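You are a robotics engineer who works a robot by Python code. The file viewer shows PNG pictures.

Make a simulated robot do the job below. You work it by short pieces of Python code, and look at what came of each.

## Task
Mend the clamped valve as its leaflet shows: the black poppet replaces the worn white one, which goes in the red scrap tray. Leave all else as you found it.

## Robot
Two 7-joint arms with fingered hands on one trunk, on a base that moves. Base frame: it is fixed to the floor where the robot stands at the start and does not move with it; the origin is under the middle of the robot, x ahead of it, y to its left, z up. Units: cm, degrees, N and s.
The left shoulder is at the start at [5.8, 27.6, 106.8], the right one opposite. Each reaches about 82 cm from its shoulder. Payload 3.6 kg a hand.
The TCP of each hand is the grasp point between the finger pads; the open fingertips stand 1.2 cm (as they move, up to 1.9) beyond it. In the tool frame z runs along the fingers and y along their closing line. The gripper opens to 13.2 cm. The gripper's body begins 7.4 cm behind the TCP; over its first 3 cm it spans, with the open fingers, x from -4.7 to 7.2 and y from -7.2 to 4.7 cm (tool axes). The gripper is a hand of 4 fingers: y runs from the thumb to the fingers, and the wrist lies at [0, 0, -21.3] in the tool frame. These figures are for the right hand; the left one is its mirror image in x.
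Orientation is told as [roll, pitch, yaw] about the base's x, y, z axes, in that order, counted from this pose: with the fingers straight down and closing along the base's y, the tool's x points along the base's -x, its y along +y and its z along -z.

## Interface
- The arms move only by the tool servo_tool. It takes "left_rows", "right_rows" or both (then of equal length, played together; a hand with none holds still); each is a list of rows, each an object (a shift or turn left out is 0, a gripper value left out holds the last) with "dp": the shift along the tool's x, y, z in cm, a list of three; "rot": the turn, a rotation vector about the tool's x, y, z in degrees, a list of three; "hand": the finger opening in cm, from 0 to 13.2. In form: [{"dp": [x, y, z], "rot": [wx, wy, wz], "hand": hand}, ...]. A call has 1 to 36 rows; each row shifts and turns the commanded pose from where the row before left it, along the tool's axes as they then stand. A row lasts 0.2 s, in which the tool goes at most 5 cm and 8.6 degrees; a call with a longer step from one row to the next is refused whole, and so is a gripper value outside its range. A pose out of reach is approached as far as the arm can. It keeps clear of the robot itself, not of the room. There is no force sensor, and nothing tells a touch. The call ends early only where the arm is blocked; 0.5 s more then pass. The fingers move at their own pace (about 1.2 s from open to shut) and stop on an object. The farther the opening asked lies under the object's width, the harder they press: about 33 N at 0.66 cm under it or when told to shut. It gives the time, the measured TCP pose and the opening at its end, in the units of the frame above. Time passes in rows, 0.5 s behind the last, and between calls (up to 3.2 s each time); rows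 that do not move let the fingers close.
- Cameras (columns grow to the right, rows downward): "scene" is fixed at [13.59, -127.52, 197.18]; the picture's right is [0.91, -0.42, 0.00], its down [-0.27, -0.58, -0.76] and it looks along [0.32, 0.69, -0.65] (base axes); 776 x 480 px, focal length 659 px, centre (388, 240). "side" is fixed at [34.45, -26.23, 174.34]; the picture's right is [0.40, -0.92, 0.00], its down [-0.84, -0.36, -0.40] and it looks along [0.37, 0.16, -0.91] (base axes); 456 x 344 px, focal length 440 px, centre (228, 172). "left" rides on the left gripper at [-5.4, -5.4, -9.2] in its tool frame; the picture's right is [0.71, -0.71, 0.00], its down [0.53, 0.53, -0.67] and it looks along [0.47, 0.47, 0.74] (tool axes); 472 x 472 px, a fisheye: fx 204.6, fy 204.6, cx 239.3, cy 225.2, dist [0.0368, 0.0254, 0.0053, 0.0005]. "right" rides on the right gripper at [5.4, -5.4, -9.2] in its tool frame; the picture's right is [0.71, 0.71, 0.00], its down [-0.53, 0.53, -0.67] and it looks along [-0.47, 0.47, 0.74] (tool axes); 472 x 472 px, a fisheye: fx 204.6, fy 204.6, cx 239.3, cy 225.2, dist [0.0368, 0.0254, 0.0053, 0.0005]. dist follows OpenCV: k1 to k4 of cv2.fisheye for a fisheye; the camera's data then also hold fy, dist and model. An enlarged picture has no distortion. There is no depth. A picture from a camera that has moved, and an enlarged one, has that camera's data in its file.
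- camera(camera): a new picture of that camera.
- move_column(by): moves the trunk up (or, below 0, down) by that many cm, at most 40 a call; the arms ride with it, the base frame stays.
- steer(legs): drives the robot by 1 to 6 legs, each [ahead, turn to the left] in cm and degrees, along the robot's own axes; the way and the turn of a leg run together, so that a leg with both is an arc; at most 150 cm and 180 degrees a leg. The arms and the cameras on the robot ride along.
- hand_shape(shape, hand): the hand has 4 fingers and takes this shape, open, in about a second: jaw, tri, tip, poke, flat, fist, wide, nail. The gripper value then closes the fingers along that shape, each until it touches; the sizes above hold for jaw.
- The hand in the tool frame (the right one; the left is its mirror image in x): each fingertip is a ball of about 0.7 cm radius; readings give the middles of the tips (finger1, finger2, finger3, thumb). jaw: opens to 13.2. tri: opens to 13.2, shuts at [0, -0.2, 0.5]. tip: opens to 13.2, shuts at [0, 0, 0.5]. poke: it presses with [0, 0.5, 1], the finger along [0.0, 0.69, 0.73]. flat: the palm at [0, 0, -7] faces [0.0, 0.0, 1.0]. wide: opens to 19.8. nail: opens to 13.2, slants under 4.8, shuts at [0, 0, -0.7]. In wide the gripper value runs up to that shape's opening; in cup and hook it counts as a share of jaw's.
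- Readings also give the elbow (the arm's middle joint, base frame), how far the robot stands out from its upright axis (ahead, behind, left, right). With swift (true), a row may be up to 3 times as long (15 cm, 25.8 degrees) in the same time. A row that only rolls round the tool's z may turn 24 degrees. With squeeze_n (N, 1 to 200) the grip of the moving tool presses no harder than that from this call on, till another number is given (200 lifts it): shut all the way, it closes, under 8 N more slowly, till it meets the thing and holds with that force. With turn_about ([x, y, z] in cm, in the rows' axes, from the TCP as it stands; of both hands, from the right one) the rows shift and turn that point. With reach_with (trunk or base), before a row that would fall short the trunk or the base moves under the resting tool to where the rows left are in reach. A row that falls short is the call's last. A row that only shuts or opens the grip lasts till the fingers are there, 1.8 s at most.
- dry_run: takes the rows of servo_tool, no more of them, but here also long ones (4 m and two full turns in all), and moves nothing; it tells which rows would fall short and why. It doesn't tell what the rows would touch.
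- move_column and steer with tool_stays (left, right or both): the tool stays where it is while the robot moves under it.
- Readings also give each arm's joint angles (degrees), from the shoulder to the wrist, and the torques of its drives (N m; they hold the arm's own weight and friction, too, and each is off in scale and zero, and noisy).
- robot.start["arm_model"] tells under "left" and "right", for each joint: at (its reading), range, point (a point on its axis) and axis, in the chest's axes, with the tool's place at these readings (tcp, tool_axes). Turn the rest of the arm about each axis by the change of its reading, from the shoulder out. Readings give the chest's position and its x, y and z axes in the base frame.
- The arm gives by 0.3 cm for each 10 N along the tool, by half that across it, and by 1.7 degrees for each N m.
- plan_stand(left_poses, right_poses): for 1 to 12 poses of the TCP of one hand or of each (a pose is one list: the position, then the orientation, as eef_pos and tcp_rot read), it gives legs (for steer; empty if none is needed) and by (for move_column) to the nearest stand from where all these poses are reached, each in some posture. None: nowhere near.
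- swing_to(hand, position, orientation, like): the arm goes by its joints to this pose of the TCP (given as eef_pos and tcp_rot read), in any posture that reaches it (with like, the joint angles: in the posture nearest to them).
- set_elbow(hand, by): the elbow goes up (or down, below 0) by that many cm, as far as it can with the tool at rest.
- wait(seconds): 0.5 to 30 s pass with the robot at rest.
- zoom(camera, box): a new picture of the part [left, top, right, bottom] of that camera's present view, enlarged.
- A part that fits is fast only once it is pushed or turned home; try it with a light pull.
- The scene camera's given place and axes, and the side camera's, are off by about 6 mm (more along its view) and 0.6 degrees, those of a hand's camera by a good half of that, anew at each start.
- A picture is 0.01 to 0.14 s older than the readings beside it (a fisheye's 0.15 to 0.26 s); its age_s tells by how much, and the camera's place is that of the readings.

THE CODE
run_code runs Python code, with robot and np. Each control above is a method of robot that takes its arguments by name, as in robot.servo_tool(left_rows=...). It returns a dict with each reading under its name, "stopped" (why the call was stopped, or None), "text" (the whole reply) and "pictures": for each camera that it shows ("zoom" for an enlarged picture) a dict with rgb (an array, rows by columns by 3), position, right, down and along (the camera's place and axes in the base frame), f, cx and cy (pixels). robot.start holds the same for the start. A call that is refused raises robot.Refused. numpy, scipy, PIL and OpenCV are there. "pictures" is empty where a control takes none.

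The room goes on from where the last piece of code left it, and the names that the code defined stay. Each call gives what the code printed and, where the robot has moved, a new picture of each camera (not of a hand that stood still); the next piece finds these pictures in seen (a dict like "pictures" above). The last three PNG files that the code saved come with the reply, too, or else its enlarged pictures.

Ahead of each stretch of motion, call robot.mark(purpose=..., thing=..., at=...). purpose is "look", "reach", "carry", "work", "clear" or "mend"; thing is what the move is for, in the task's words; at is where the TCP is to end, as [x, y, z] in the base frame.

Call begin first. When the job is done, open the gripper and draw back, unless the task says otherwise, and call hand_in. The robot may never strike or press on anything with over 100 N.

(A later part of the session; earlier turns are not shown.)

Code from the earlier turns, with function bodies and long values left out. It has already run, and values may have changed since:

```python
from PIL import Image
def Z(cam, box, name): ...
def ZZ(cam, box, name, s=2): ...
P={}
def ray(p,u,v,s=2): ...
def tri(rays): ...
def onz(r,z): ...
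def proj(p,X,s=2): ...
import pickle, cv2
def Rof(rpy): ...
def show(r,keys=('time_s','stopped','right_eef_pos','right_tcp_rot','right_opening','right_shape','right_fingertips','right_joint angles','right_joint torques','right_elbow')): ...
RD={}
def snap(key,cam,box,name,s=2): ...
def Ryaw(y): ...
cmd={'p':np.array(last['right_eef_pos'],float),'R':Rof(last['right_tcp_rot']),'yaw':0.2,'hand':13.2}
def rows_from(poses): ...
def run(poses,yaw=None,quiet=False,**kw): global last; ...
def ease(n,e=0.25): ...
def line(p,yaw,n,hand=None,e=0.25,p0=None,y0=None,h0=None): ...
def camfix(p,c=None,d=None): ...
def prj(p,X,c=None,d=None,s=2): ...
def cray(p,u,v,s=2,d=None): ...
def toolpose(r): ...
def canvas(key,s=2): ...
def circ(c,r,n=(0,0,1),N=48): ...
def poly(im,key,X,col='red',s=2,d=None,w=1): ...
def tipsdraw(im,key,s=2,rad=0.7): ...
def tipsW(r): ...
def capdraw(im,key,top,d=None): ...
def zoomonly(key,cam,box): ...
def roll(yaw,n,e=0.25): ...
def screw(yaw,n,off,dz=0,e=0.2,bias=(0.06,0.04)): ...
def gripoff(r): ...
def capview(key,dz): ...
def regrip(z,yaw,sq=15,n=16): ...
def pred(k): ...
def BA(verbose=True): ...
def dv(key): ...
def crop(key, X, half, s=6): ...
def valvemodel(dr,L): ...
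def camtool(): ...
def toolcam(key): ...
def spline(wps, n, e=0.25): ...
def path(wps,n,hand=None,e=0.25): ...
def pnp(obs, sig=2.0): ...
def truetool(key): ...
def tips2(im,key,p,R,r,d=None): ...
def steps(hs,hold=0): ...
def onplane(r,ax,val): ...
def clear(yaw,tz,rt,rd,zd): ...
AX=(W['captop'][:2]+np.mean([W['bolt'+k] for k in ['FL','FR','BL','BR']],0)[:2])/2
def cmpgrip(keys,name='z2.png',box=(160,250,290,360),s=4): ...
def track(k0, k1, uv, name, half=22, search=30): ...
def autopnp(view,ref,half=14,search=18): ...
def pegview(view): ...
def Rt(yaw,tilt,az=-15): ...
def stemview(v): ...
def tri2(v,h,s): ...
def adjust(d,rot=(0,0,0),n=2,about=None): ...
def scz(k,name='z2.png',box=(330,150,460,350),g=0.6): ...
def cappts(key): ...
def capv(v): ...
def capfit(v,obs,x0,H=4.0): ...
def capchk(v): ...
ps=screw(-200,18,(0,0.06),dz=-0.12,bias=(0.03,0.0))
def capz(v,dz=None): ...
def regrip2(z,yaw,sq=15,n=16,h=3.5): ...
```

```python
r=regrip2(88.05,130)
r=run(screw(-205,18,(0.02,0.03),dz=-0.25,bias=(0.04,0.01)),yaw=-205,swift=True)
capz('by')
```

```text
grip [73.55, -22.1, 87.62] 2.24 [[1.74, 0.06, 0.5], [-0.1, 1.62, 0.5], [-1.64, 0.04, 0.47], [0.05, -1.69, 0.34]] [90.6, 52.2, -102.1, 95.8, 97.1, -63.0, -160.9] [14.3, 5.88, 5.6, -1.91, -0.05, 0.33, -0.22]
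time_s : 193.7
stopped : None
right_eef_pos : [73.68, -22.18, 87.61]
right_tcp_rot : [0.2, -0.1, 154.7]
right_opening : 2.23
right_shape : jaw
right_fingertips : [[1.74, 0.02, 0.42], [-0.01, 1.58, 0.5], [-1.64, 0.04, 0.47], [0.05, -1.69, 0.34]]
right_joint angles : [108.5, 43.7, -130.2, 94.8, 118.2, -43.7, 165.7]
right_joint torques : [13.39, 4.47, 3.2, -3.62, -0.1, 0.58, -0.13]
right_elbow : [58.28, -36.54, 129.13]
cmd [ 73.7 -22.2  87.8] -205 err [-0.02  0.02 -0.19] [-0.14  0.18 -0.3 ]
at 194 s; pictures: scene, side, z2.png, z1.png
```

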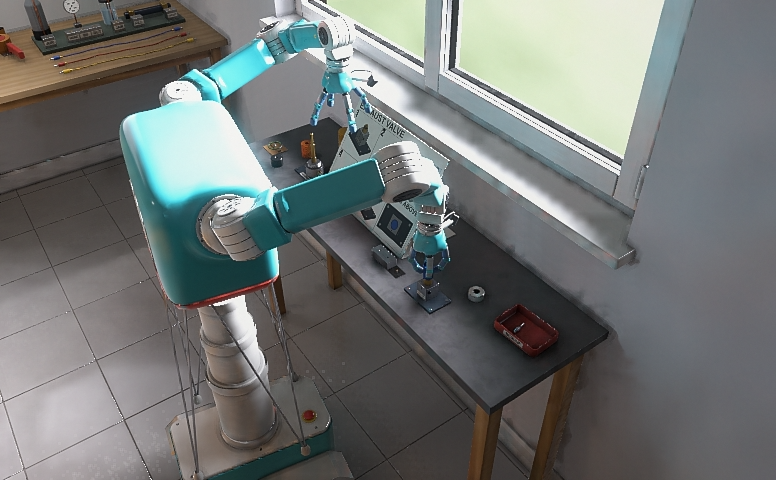

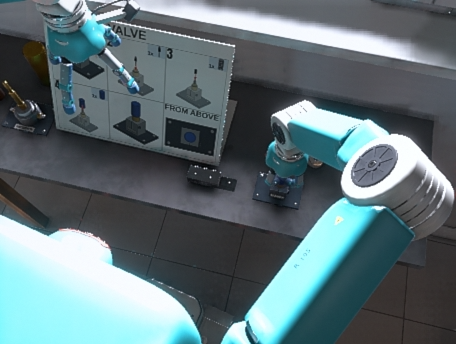

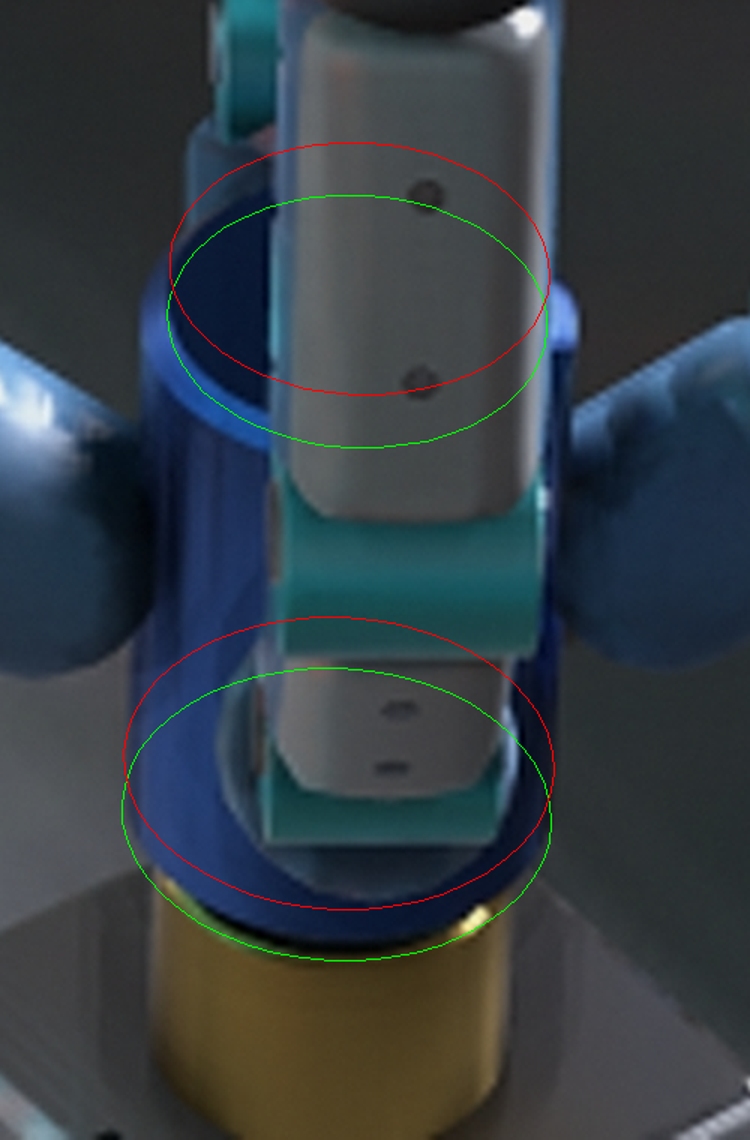

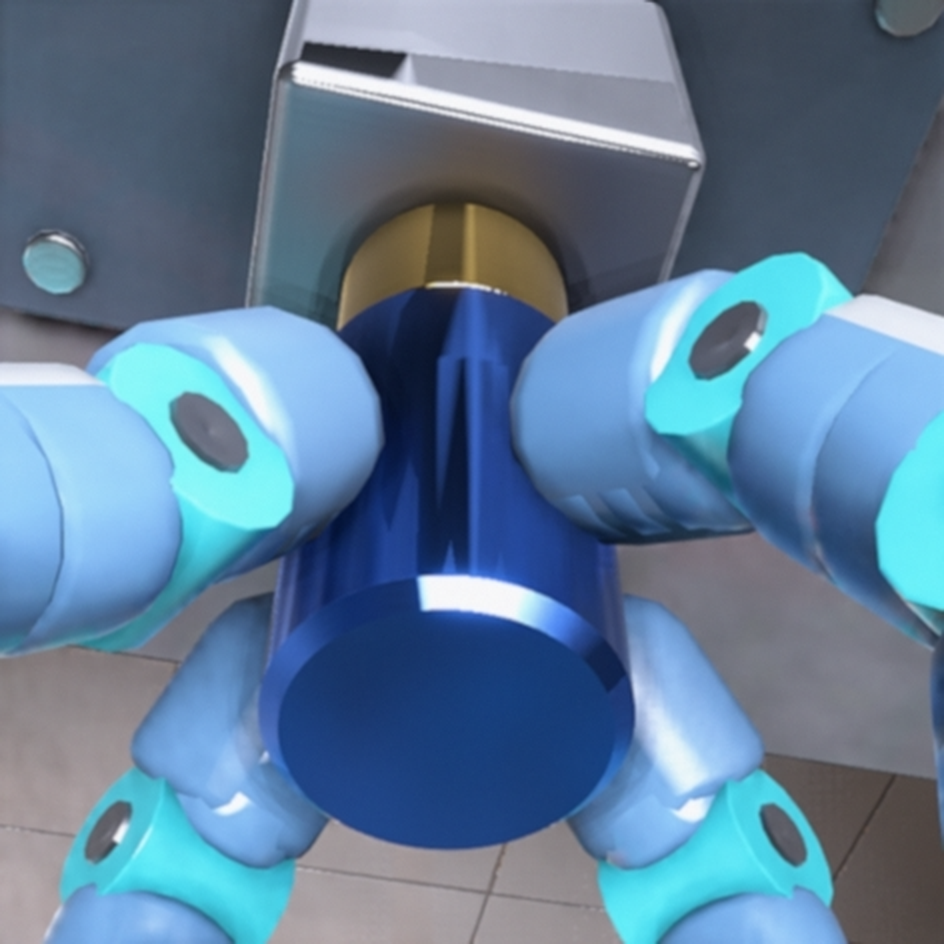

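```python
r=regrip2(88.0,130)
r=run(screw(-205,18,(0.02,0.03),dz=-0.27,bias=(0.04,0.01)),yaw=-205,swift=True)
capz('bz')
```

```text
grip [73.67, -22.11, 87.78] 1.82 [[1.7, -0.05, 0.41], [0.06, 1.7, 0.46], [-1.54, 0.02, 0.48], [0.02, -1.6, 0.56]] [91.1, 52.5, -102.4, 96.0, 97.7, -62.6, -161.3] [13.08, 5.9, 4.61, -1.37, -0.02, 0.0, -0.2]
time_s : 203.5
stopped : None
right_eef_pos : [73.62, -22.15, 87.66]
right_tcp_rot : [0.0, 0.2, 154.4]
right_opening : 1.92
right_shape : jaw
right_fingertips : [[1.7, -0.05, 0.41], [0.06, 1.7, 0.46], [-1.63, 0.04, 0.45], [-0.06, -1.52, 0.42]]
right_joint angles : [107.1, 44.1, -128.7, 95.0, 115.6, -44.1, 167.8]
right_joint torques : [13.0, 4.15, 2.94, -1.88, 0.2, 0.59, -0.17]
right_elbow : [58.22, -37.11, 128.67]
cmd [ 73.7  -22.2   87.73] -205 err [-0.08  0.05 -0.07] [-0.09 -0.18 -0.6 ]
at 203 s; pictures: scene, right, side, z2.png, z1.png
```

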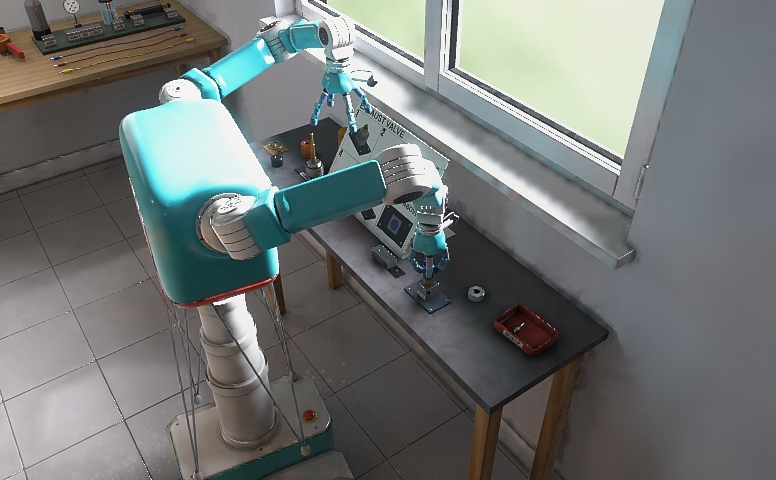

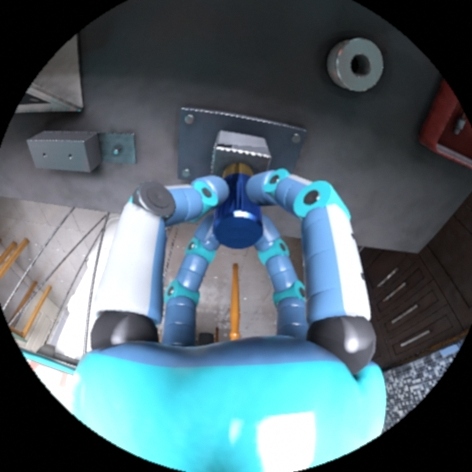

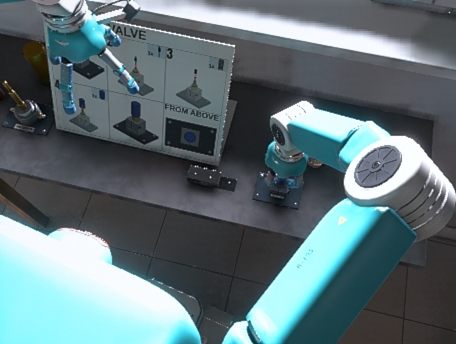

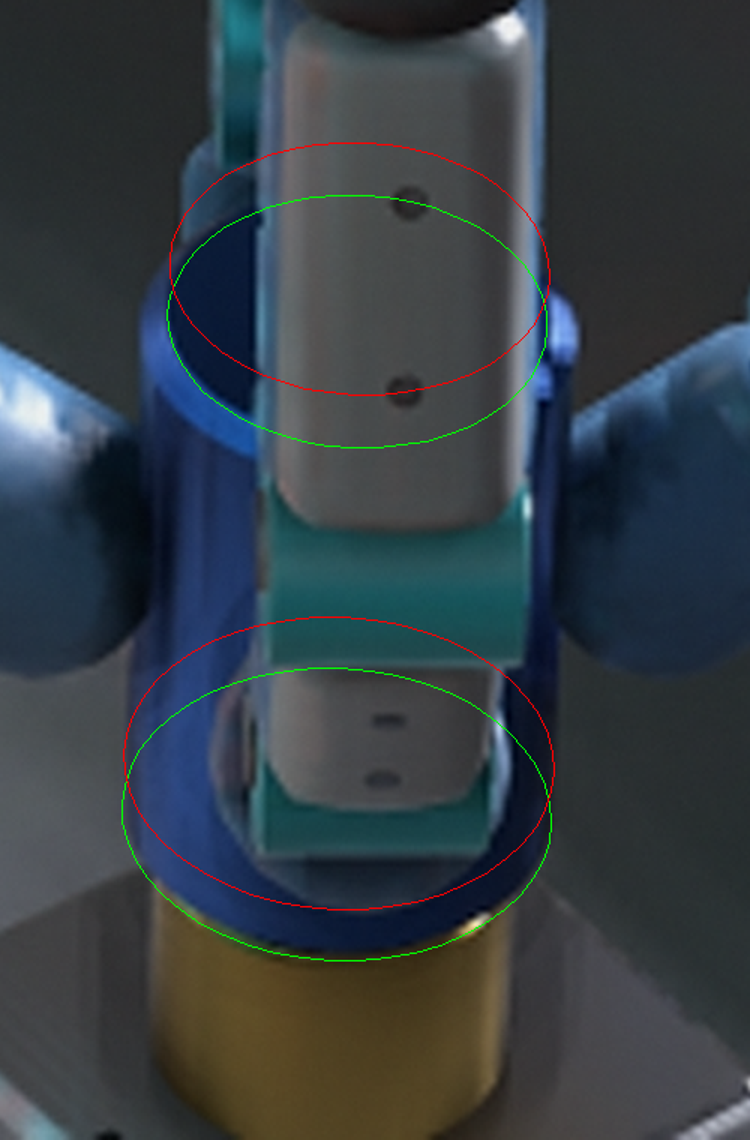

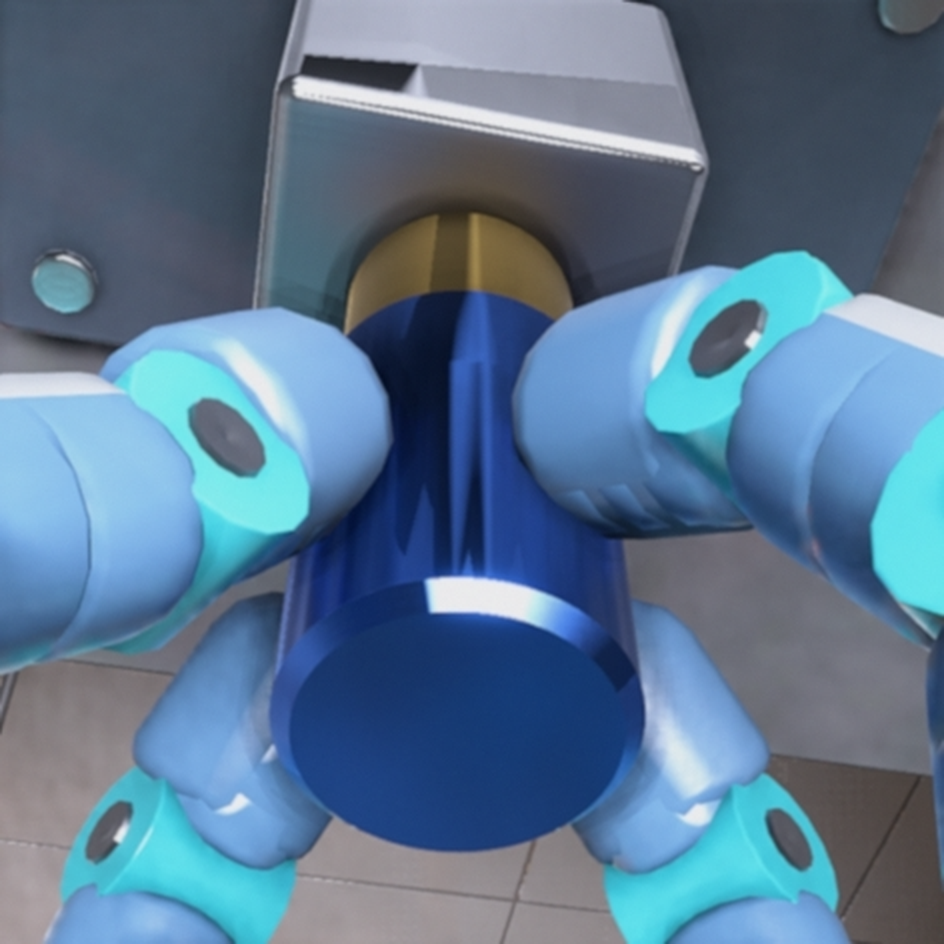

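```python
r=regrip2(87.95,130,sq=20)
r=run(screw(-60,11,(0.02,0.08),dz=-0.2,bias=(0.04,0.01)),yaw=-60,swift=True)
capz('ca')
k='sc_valve';im=canvas(k)
for z,c in ((88.98,'lime'),):
    poly(im,k,circ(np.r_[AX,z],1.13),c);poly(im,k,circ(np.r_[AX,z-4.0],1.3),c)
c0=prj(P[k],np.r_[AX,86.5]);im.crop((int(c0[0]-150),int(c0[1]-220),int(c0[0]+150),int(c0[1]+220))).resize((750,1100),Image.BICUBIC).save('z3.png')
```

```text
grip [73.57, -22.09, 87.58] 1.98 [[1.71, -0.03, 0.46], [-0.02, 1.69, 0.5], [-1.33, -0.09, 0.55], [-0.06, -1.52, 0.52]] [90.4, 52.3, -101.7, 96.0, 96.6, -63.0, -161.0] [14.25, 5.54, 4.73, -1.97, -0.1, -0.24, -0.23]
time_s : 212.1
stopped : None
right_eef_pos : [73.5, -22.58, 87.49]
right_tcp_rot : [-0.2, -0.2, -59.5]
right_opening : 2.03
right_shape : jaw
right_fingertips : [[1.73, 0.04, 0.47], [-0.06, 1.84, 0.41], [-1.44, -0.02, 0.39], [-0.05, -1.44, 0.34]]
right_joint angles : [97.6, 50.2, -113.0, 95.6, 103.2, -55.7, 26.5]
right_joint torques : [13.36, 2.84, 5.84, -1.2, 0.75, 1.34, 0.12]
right_elbow : [57.95, -41.21, 125.07]
cmd [ 73.64 -22.29  87.75] -60 err [-0.14 -0.29 -0.26] [-0.27  0.07  0.5 ]
at 212 s; pictures: scene, right, side, z2.png, z1.png, z3.png
```

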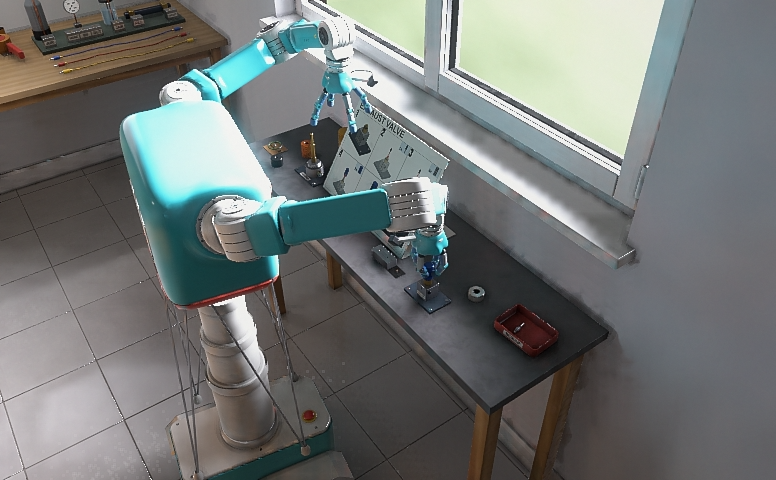

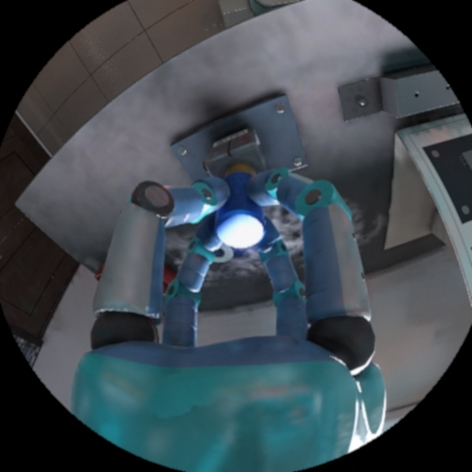

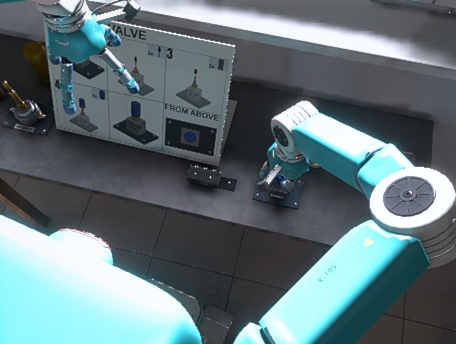

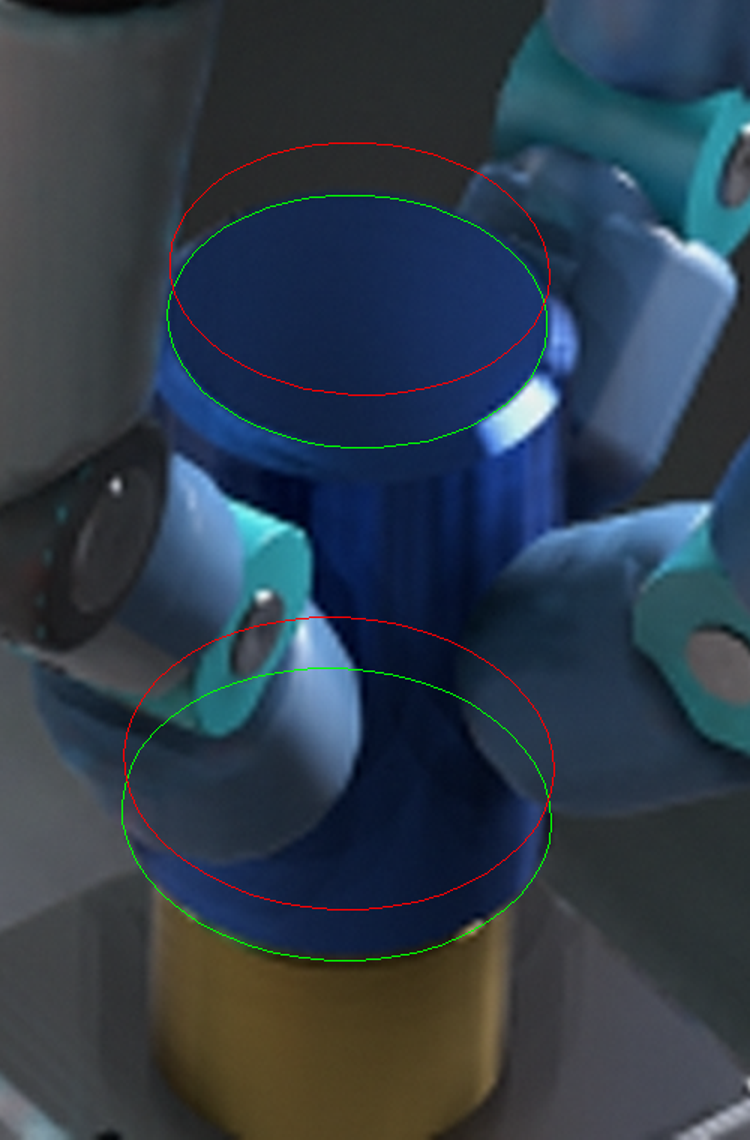

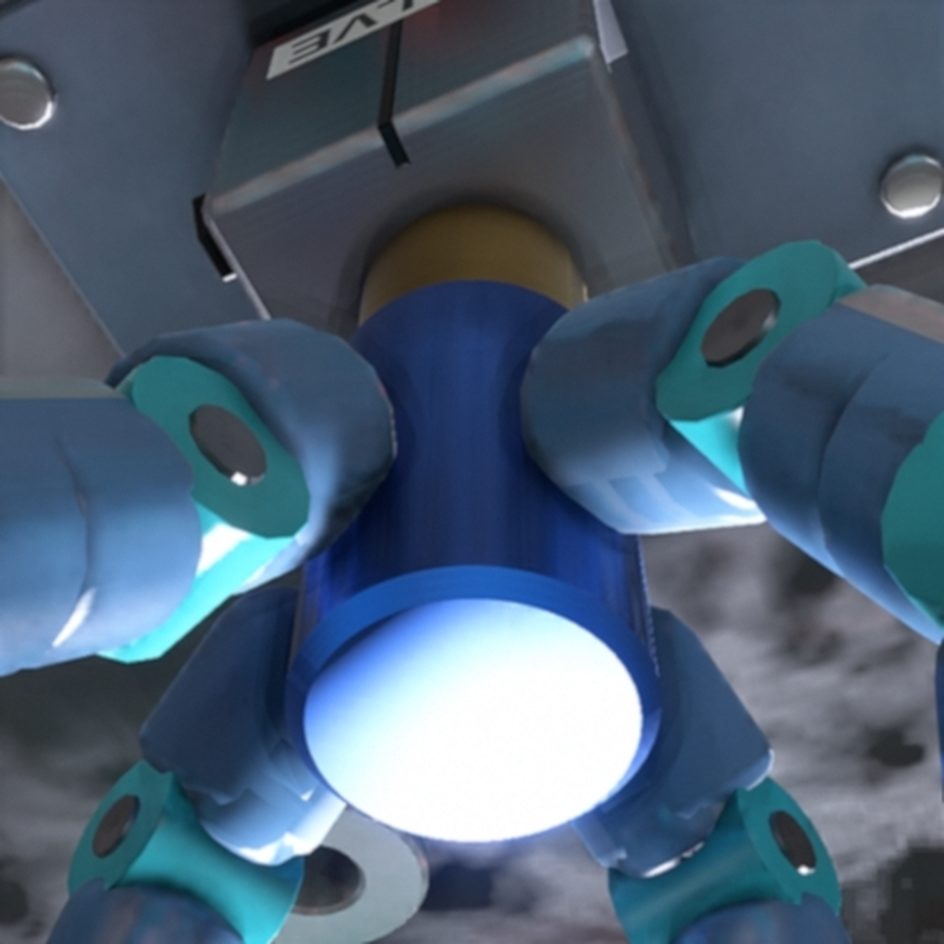

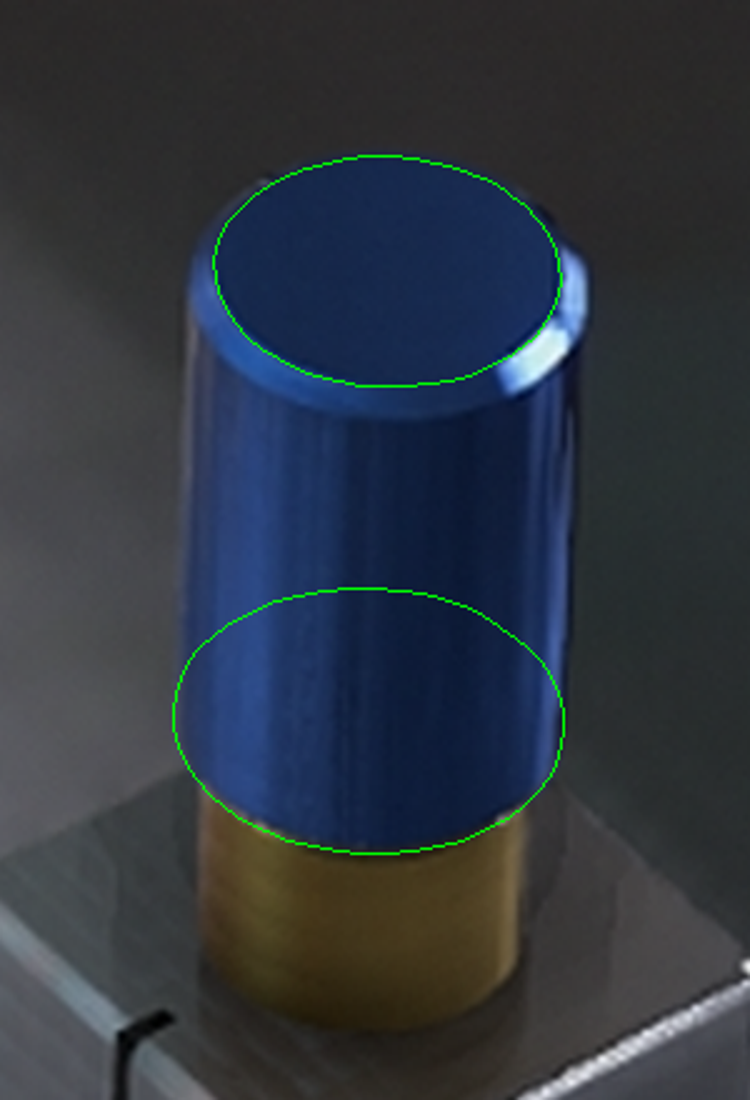

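```python
def edgecmp(key):
    zoomonly(key,'scene',[400,254,458,318])
    out=[]
    for k in ('sc_valve',key):
        a=P[k]['rgb'].astype(float)
        res=[]
        for X in (np.r_[AX,88.98]+1.13*np.array([0.42,0.91,0]),np.r_[AX,84.98]-1.3*np.array([0.42,0.91,0]),np.r_[AX,84.98]-1.3*np.array([0.1,0.995,0])):
            u,v=prj(P[k],X,s=1);u=int(round(u));v=int(round(v))
            s=a[v-8:v+9,u-6:u+7].mean(1);b=(s[:,2]-s[:,0])/(s.sum(1)+1)
            b=(b-b[:3].mean())/(b[-3:].mean()-b[:3].mean())
            res.append(v+8.5-b.sum())
        out.append(res)
    out=np.array(out);sc=prj(P[key],np.r_[AX,86.0],s=1)[1]-prj(P[key],np.r_[AX,87.0],s=1)[1]
    print(out.round(2),'cap above original (cm):',np.round((out[0]-out[1])/sc,3),'px/cm',sc)
    c0=prj(P[key],np.r_[AX,86.5],s=1).astype(int)
    im=np.hstack([P[k]['rgb'][c0[1]-110:c0[1]+110,c0[0]-70:c0[0]+70] for k in ('sc_valve',key)])
    Image.fromarray(im).resize((im.shape[1]*5,im.shape[0]*5),Image.BICUBIC).save('z3.png')
edgecmp('ca_ref')
for k in ['d_f','e_f','f_f','g_f','h_f']:
    print(k,RD[k]['right_tcp_rot'],RD[k]['right_joint torques'],RD[k]['right_fingertips'])
```

```text
[[ 59.2  198.45 196.47]
 [ 59.14 198.6  196.32]] cap above original (cm): [ 0.   -0.01  0.01] px/cm 22.362183692551923
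d_f [0.2, 0.1, 161.9] [13.52, 6.78, 5.29, 1.27, 0.33, -0.59, -0.2] [[1.4, 0.06, 0.42], [0.04, 1.93, 0.53], [-1.64, 0.0, 0.52], [-0.01, -1.33, 0.29]]
e_f [-0.1, 0.0, -38.5] [14.9, 4.68, 7.06, 0.21, -0.32, 1.76, -0.2] [[1.48, 0.05, 0.3], [0.04, 1.93, 0.53], [-1.6, -0.07, 0.38], [-0.01, -1.33, 0.29]]
f_f [0.5, 0.2, 128.0] [14.57, 5.02, 6.52, 0.79, 0.34, 0.66, -0.25] [[1.48, 0.05, 0.3], [0.04, 1.93, 0.53], [-1.6, -0.07, 0.38], [-0.01, -1.33, 0.29]]
g_f [0.3, 0.3, 159.7] [12.77, 6.91, 4.99, 1.32, -0.09, 0.13, -0.25] [[2.47, 0.01, 0.62], [-0.01, 2.47, 0.59], [-2.38, 0.0, 0.67], [-0.02, -2.52, 0.65]]
h_f [0.5, 0.3, 160.0] [14.72, 6.91, 6.3, 1.91, 0.1, 0.14, -0.14] [[1.6, 0.06, 0.47], [-0.04, 1.77, 0.47], [-1.73, -0.01, 0.45], [0.02, -1.5, 0.49]]
at 212 s; pictures: z3.png
```

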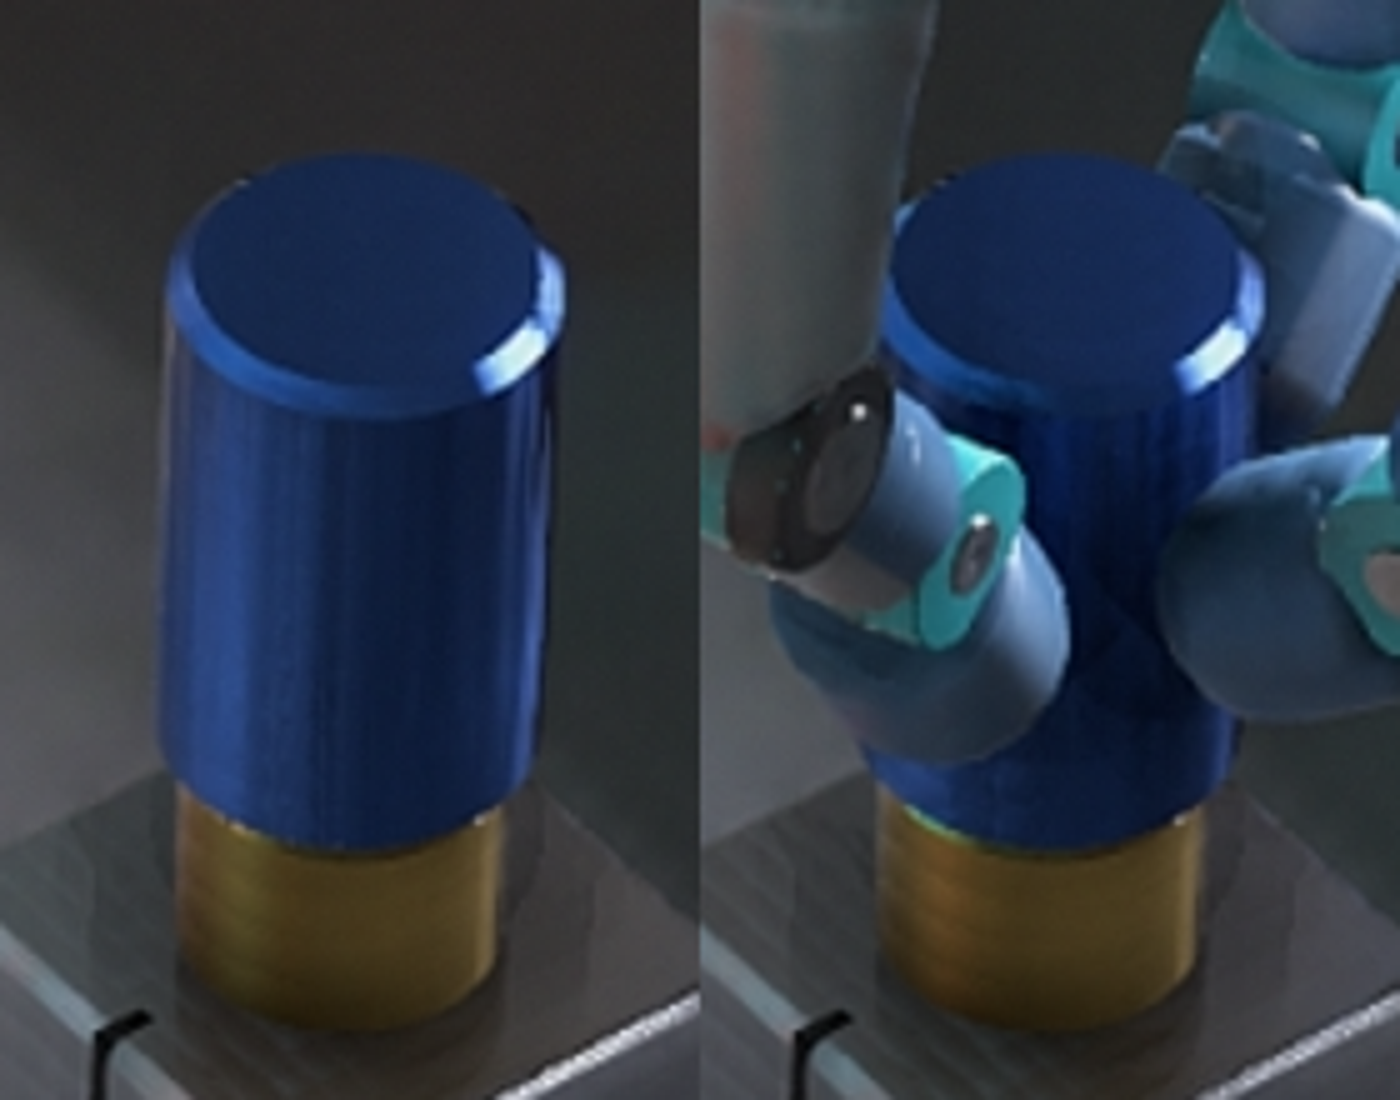

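```python
ps=[(p_,R_,0.0) for p_,R_,_ in screw(-95,6,(0.1,0.22),dz=0.0,bias=(0.03,0.01))]
r=run(ps,yaw=-95,squeeze_n=30)
capz('cb');edgecmp('cb_ref')
```

```text
time_s : 213.8
stopped : None
right_eef_pos : [73.19, -22.57, 87.48]
right_tcp_rot : [0.0, -0.1, -94.2]
right_opening : 2.11
right_shape : jaw
right_fingertips : [[1.57, -0.05, 0.4], [0.03, 2.13, 0.46], [-1.44, -0.02, 0.39], [-0.04, -1.1, 0.23]]
right_joint angles : [99.4, 49.9, -115.8, 96.7, 104.7, -53.3, 61.2]
right_joint torques : [14.99, 4.43, 5.98, -4.05, 0.07, 1.3, 0.36]
right_elbow : [57.85, -40.41, 125.57]
cmd [ 73.46 -22.31  87.75] -95 err [-0.27 -0.26 -0.27] [-0.1   0.01  0.8 ]
[[ 59.2  198.45 196.47]
 [ 59.42 198.35 196.19]] cap above original (cm): [-0.01  0.    0.01] px/cm 22.362183692551923
at 214 s; pictures: scene, right, side, z2.png, z1.png, z3.png
```

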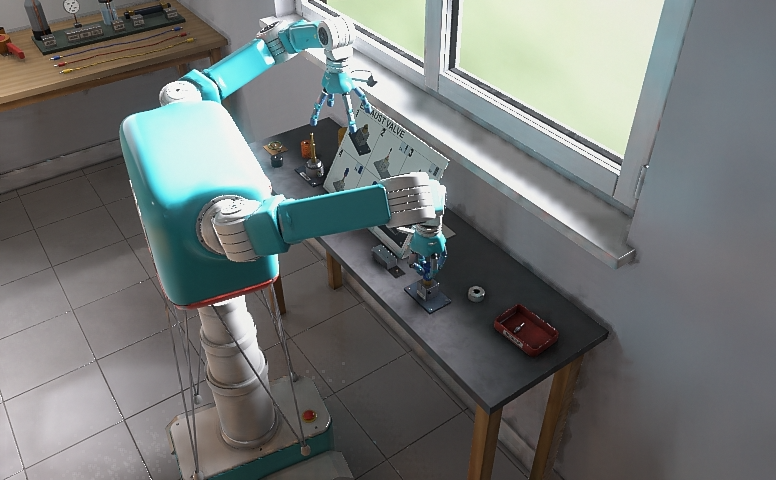

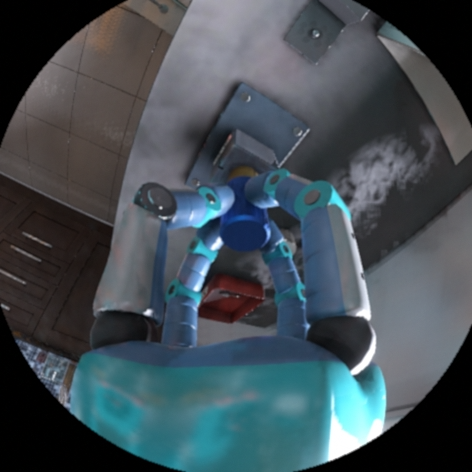

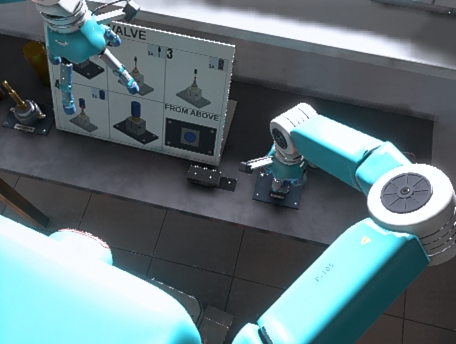

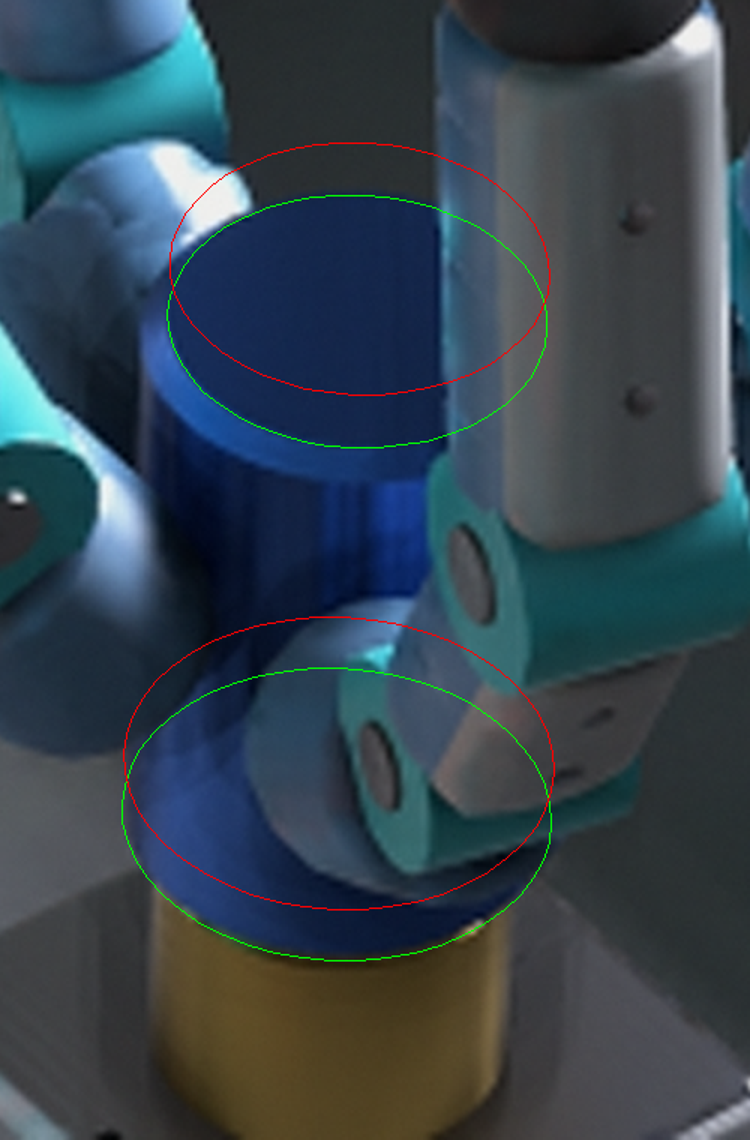

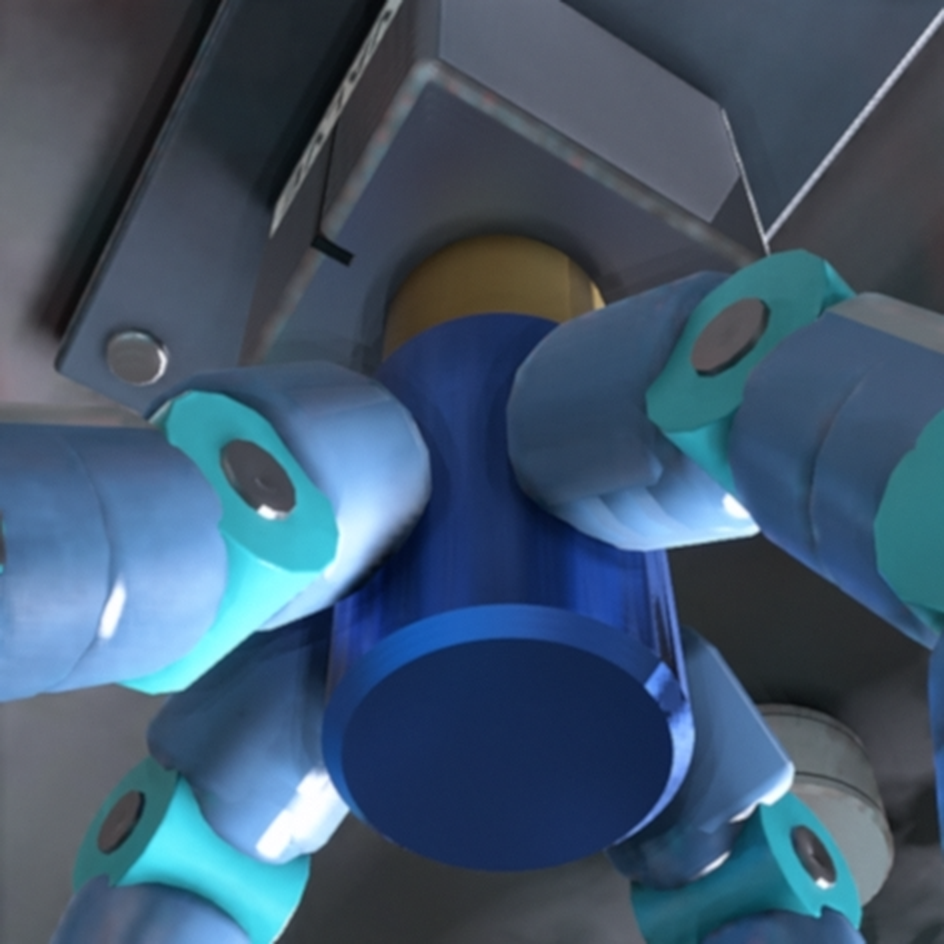

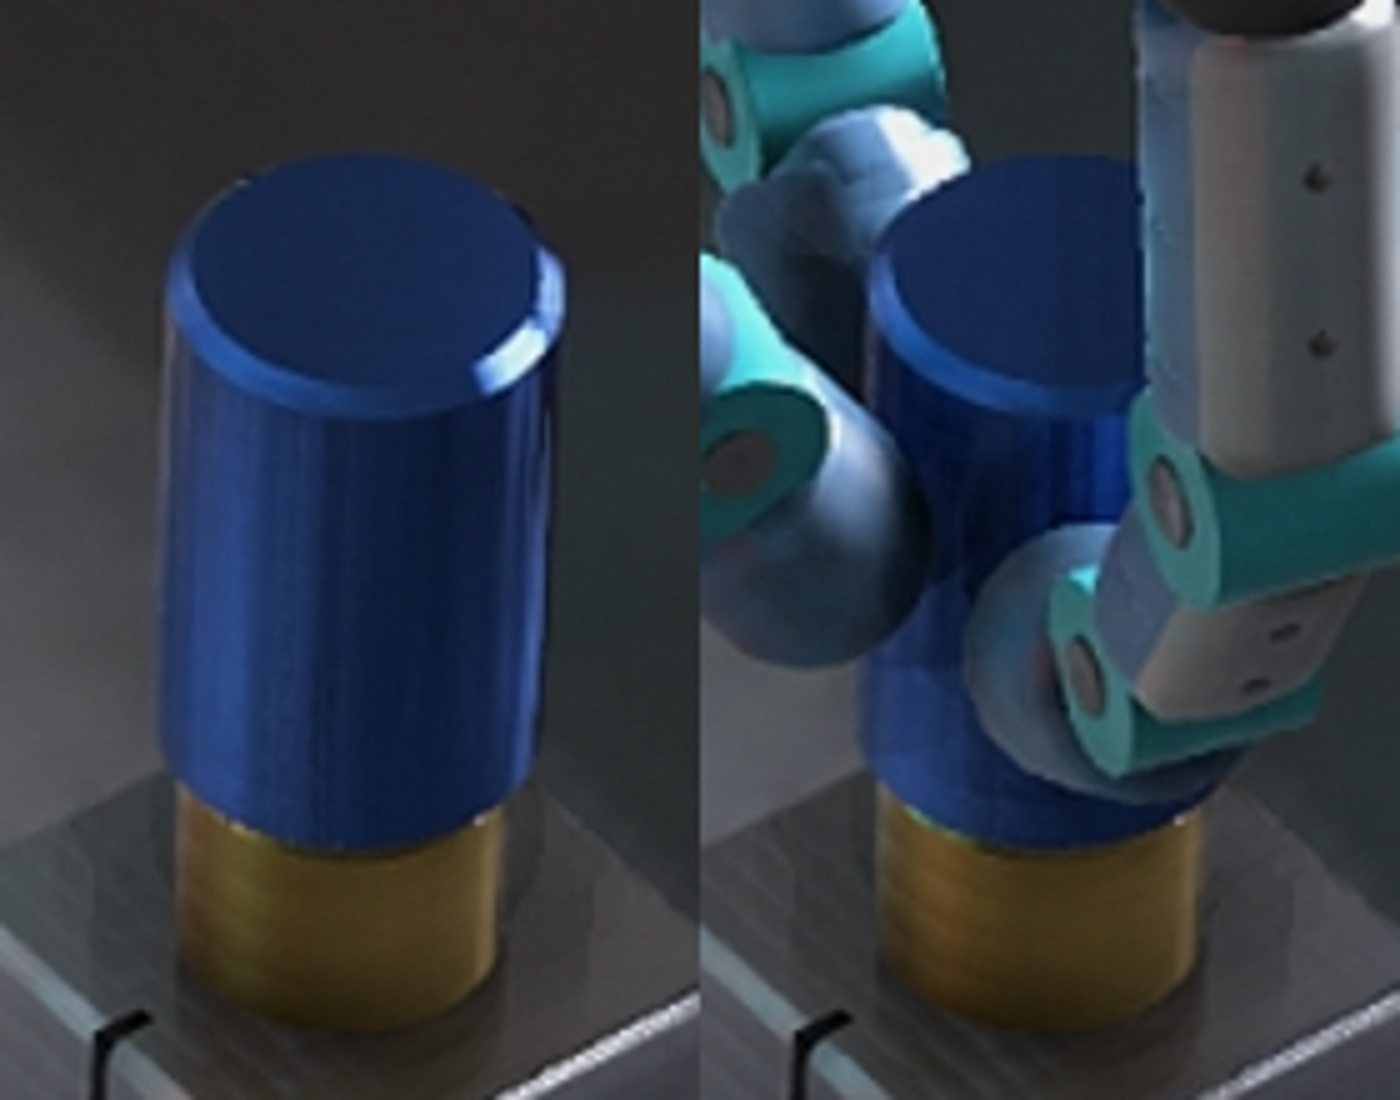

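```python
q=cmd['p']+[-0.1,-0.1,0.3]
r=run(line(q,-95,2),yaw=-95)
edgecmp('cc_ref')
```

```text
time_s : 214.7
stopped : None
right_eef_pos : [73.17, -22.57, 87.53]
right_tcp_rot : [-0.1, -0.1, -94.4]
right_opening : 2.06
right_shape : jaw
right_fingertips : [[1.57, -0.05, 0.4], [0.03, 2.13, 0.46], [-1.44, -0.02, 0.39], [-0.04, -1.1, 0.23]]
right_joint angles : [99.6, 50.0, -115.7, 96.8, 104.8, -53.5, 61.5]
right_joint torques : [16.68, 5.66, 6.47, -3.41, 0.24, 0.65, 0.22]
right_elbow : [57.89, -40.59, 125.5]
cmd [ 73.36 -22.41  88.05] -95 err [-0.19 -0.16 -0.52] [-0.09  0.11  0.6 ]
[[ 59.2  198.45 196.47]
 [ 59.24 198.35 196.18]] cap above original (cm): [-0.    0.01  0.01] px/cm 22.362183692551923
at 215 s; pictures: scene, side, z3.png
```

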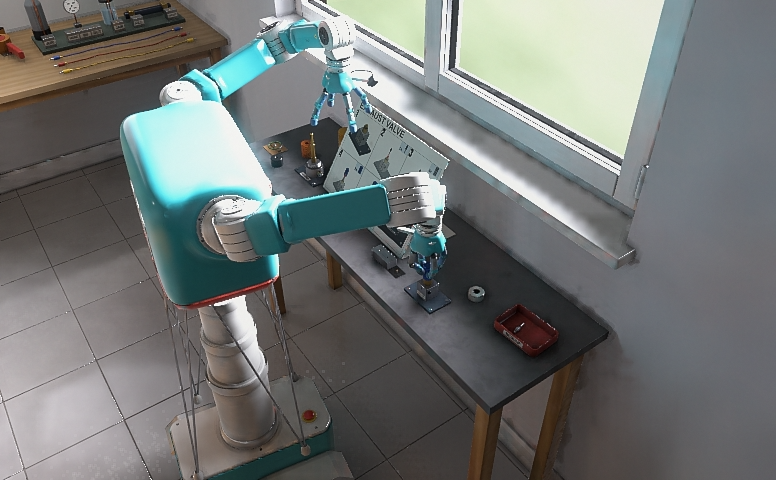

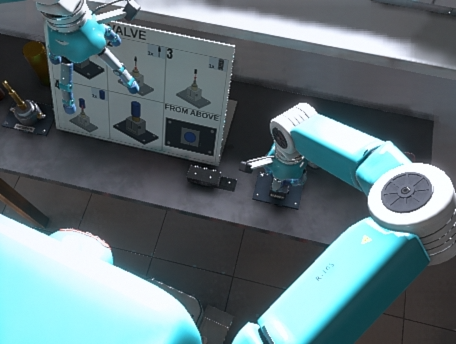

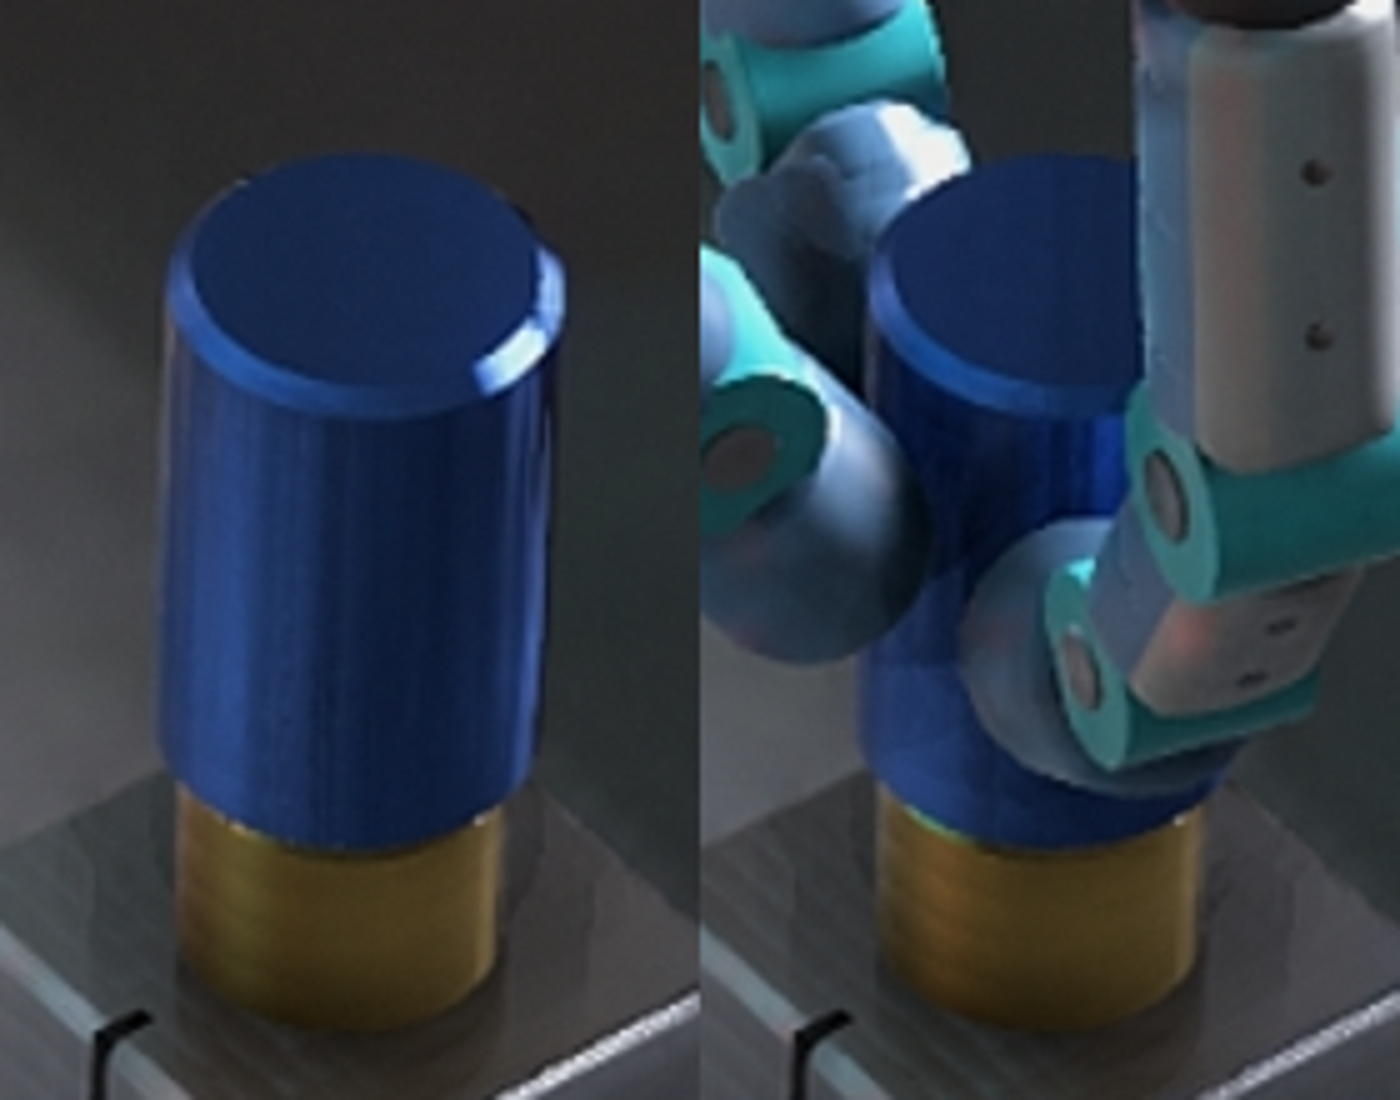

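```python
zoomonly('cc_s6','scene',[408,250,448,285])
def unwrap(k,zs,d=None,az=np.radians(np.arange(-190,-40,0.5))):
    X=np.stack([np.c_[AX[0]+1.3*np.cos(az),AX[1]+1.3*np.sin(az),np.full_like(az,z)] for z in zs])
    q=prj(P[k],X,s=1,d=d).astype(np.float32)
    return cv2.remap(P[k]['rgb'],q[...,0],q[...,1],cv2.INTER_CUBIC)
zs=np.arange(88.75,85.0,-0.04)
ims=[unwrap(k,zs) for k in ('sc_valve','bw_s6','ca_s6','cb_s6','cc_s6')]
im=np.vstack(ims).astype(float);im=(255*np.clip(im/160,0,1)**0.7).astype(np.uint8)
Image.fromarray(im).resize((im.shape[1]*3,im.shape[0]*3),Image.BICUBIC).save('z1.png')
```

```text
at 215 s; pictures: z1.png
```

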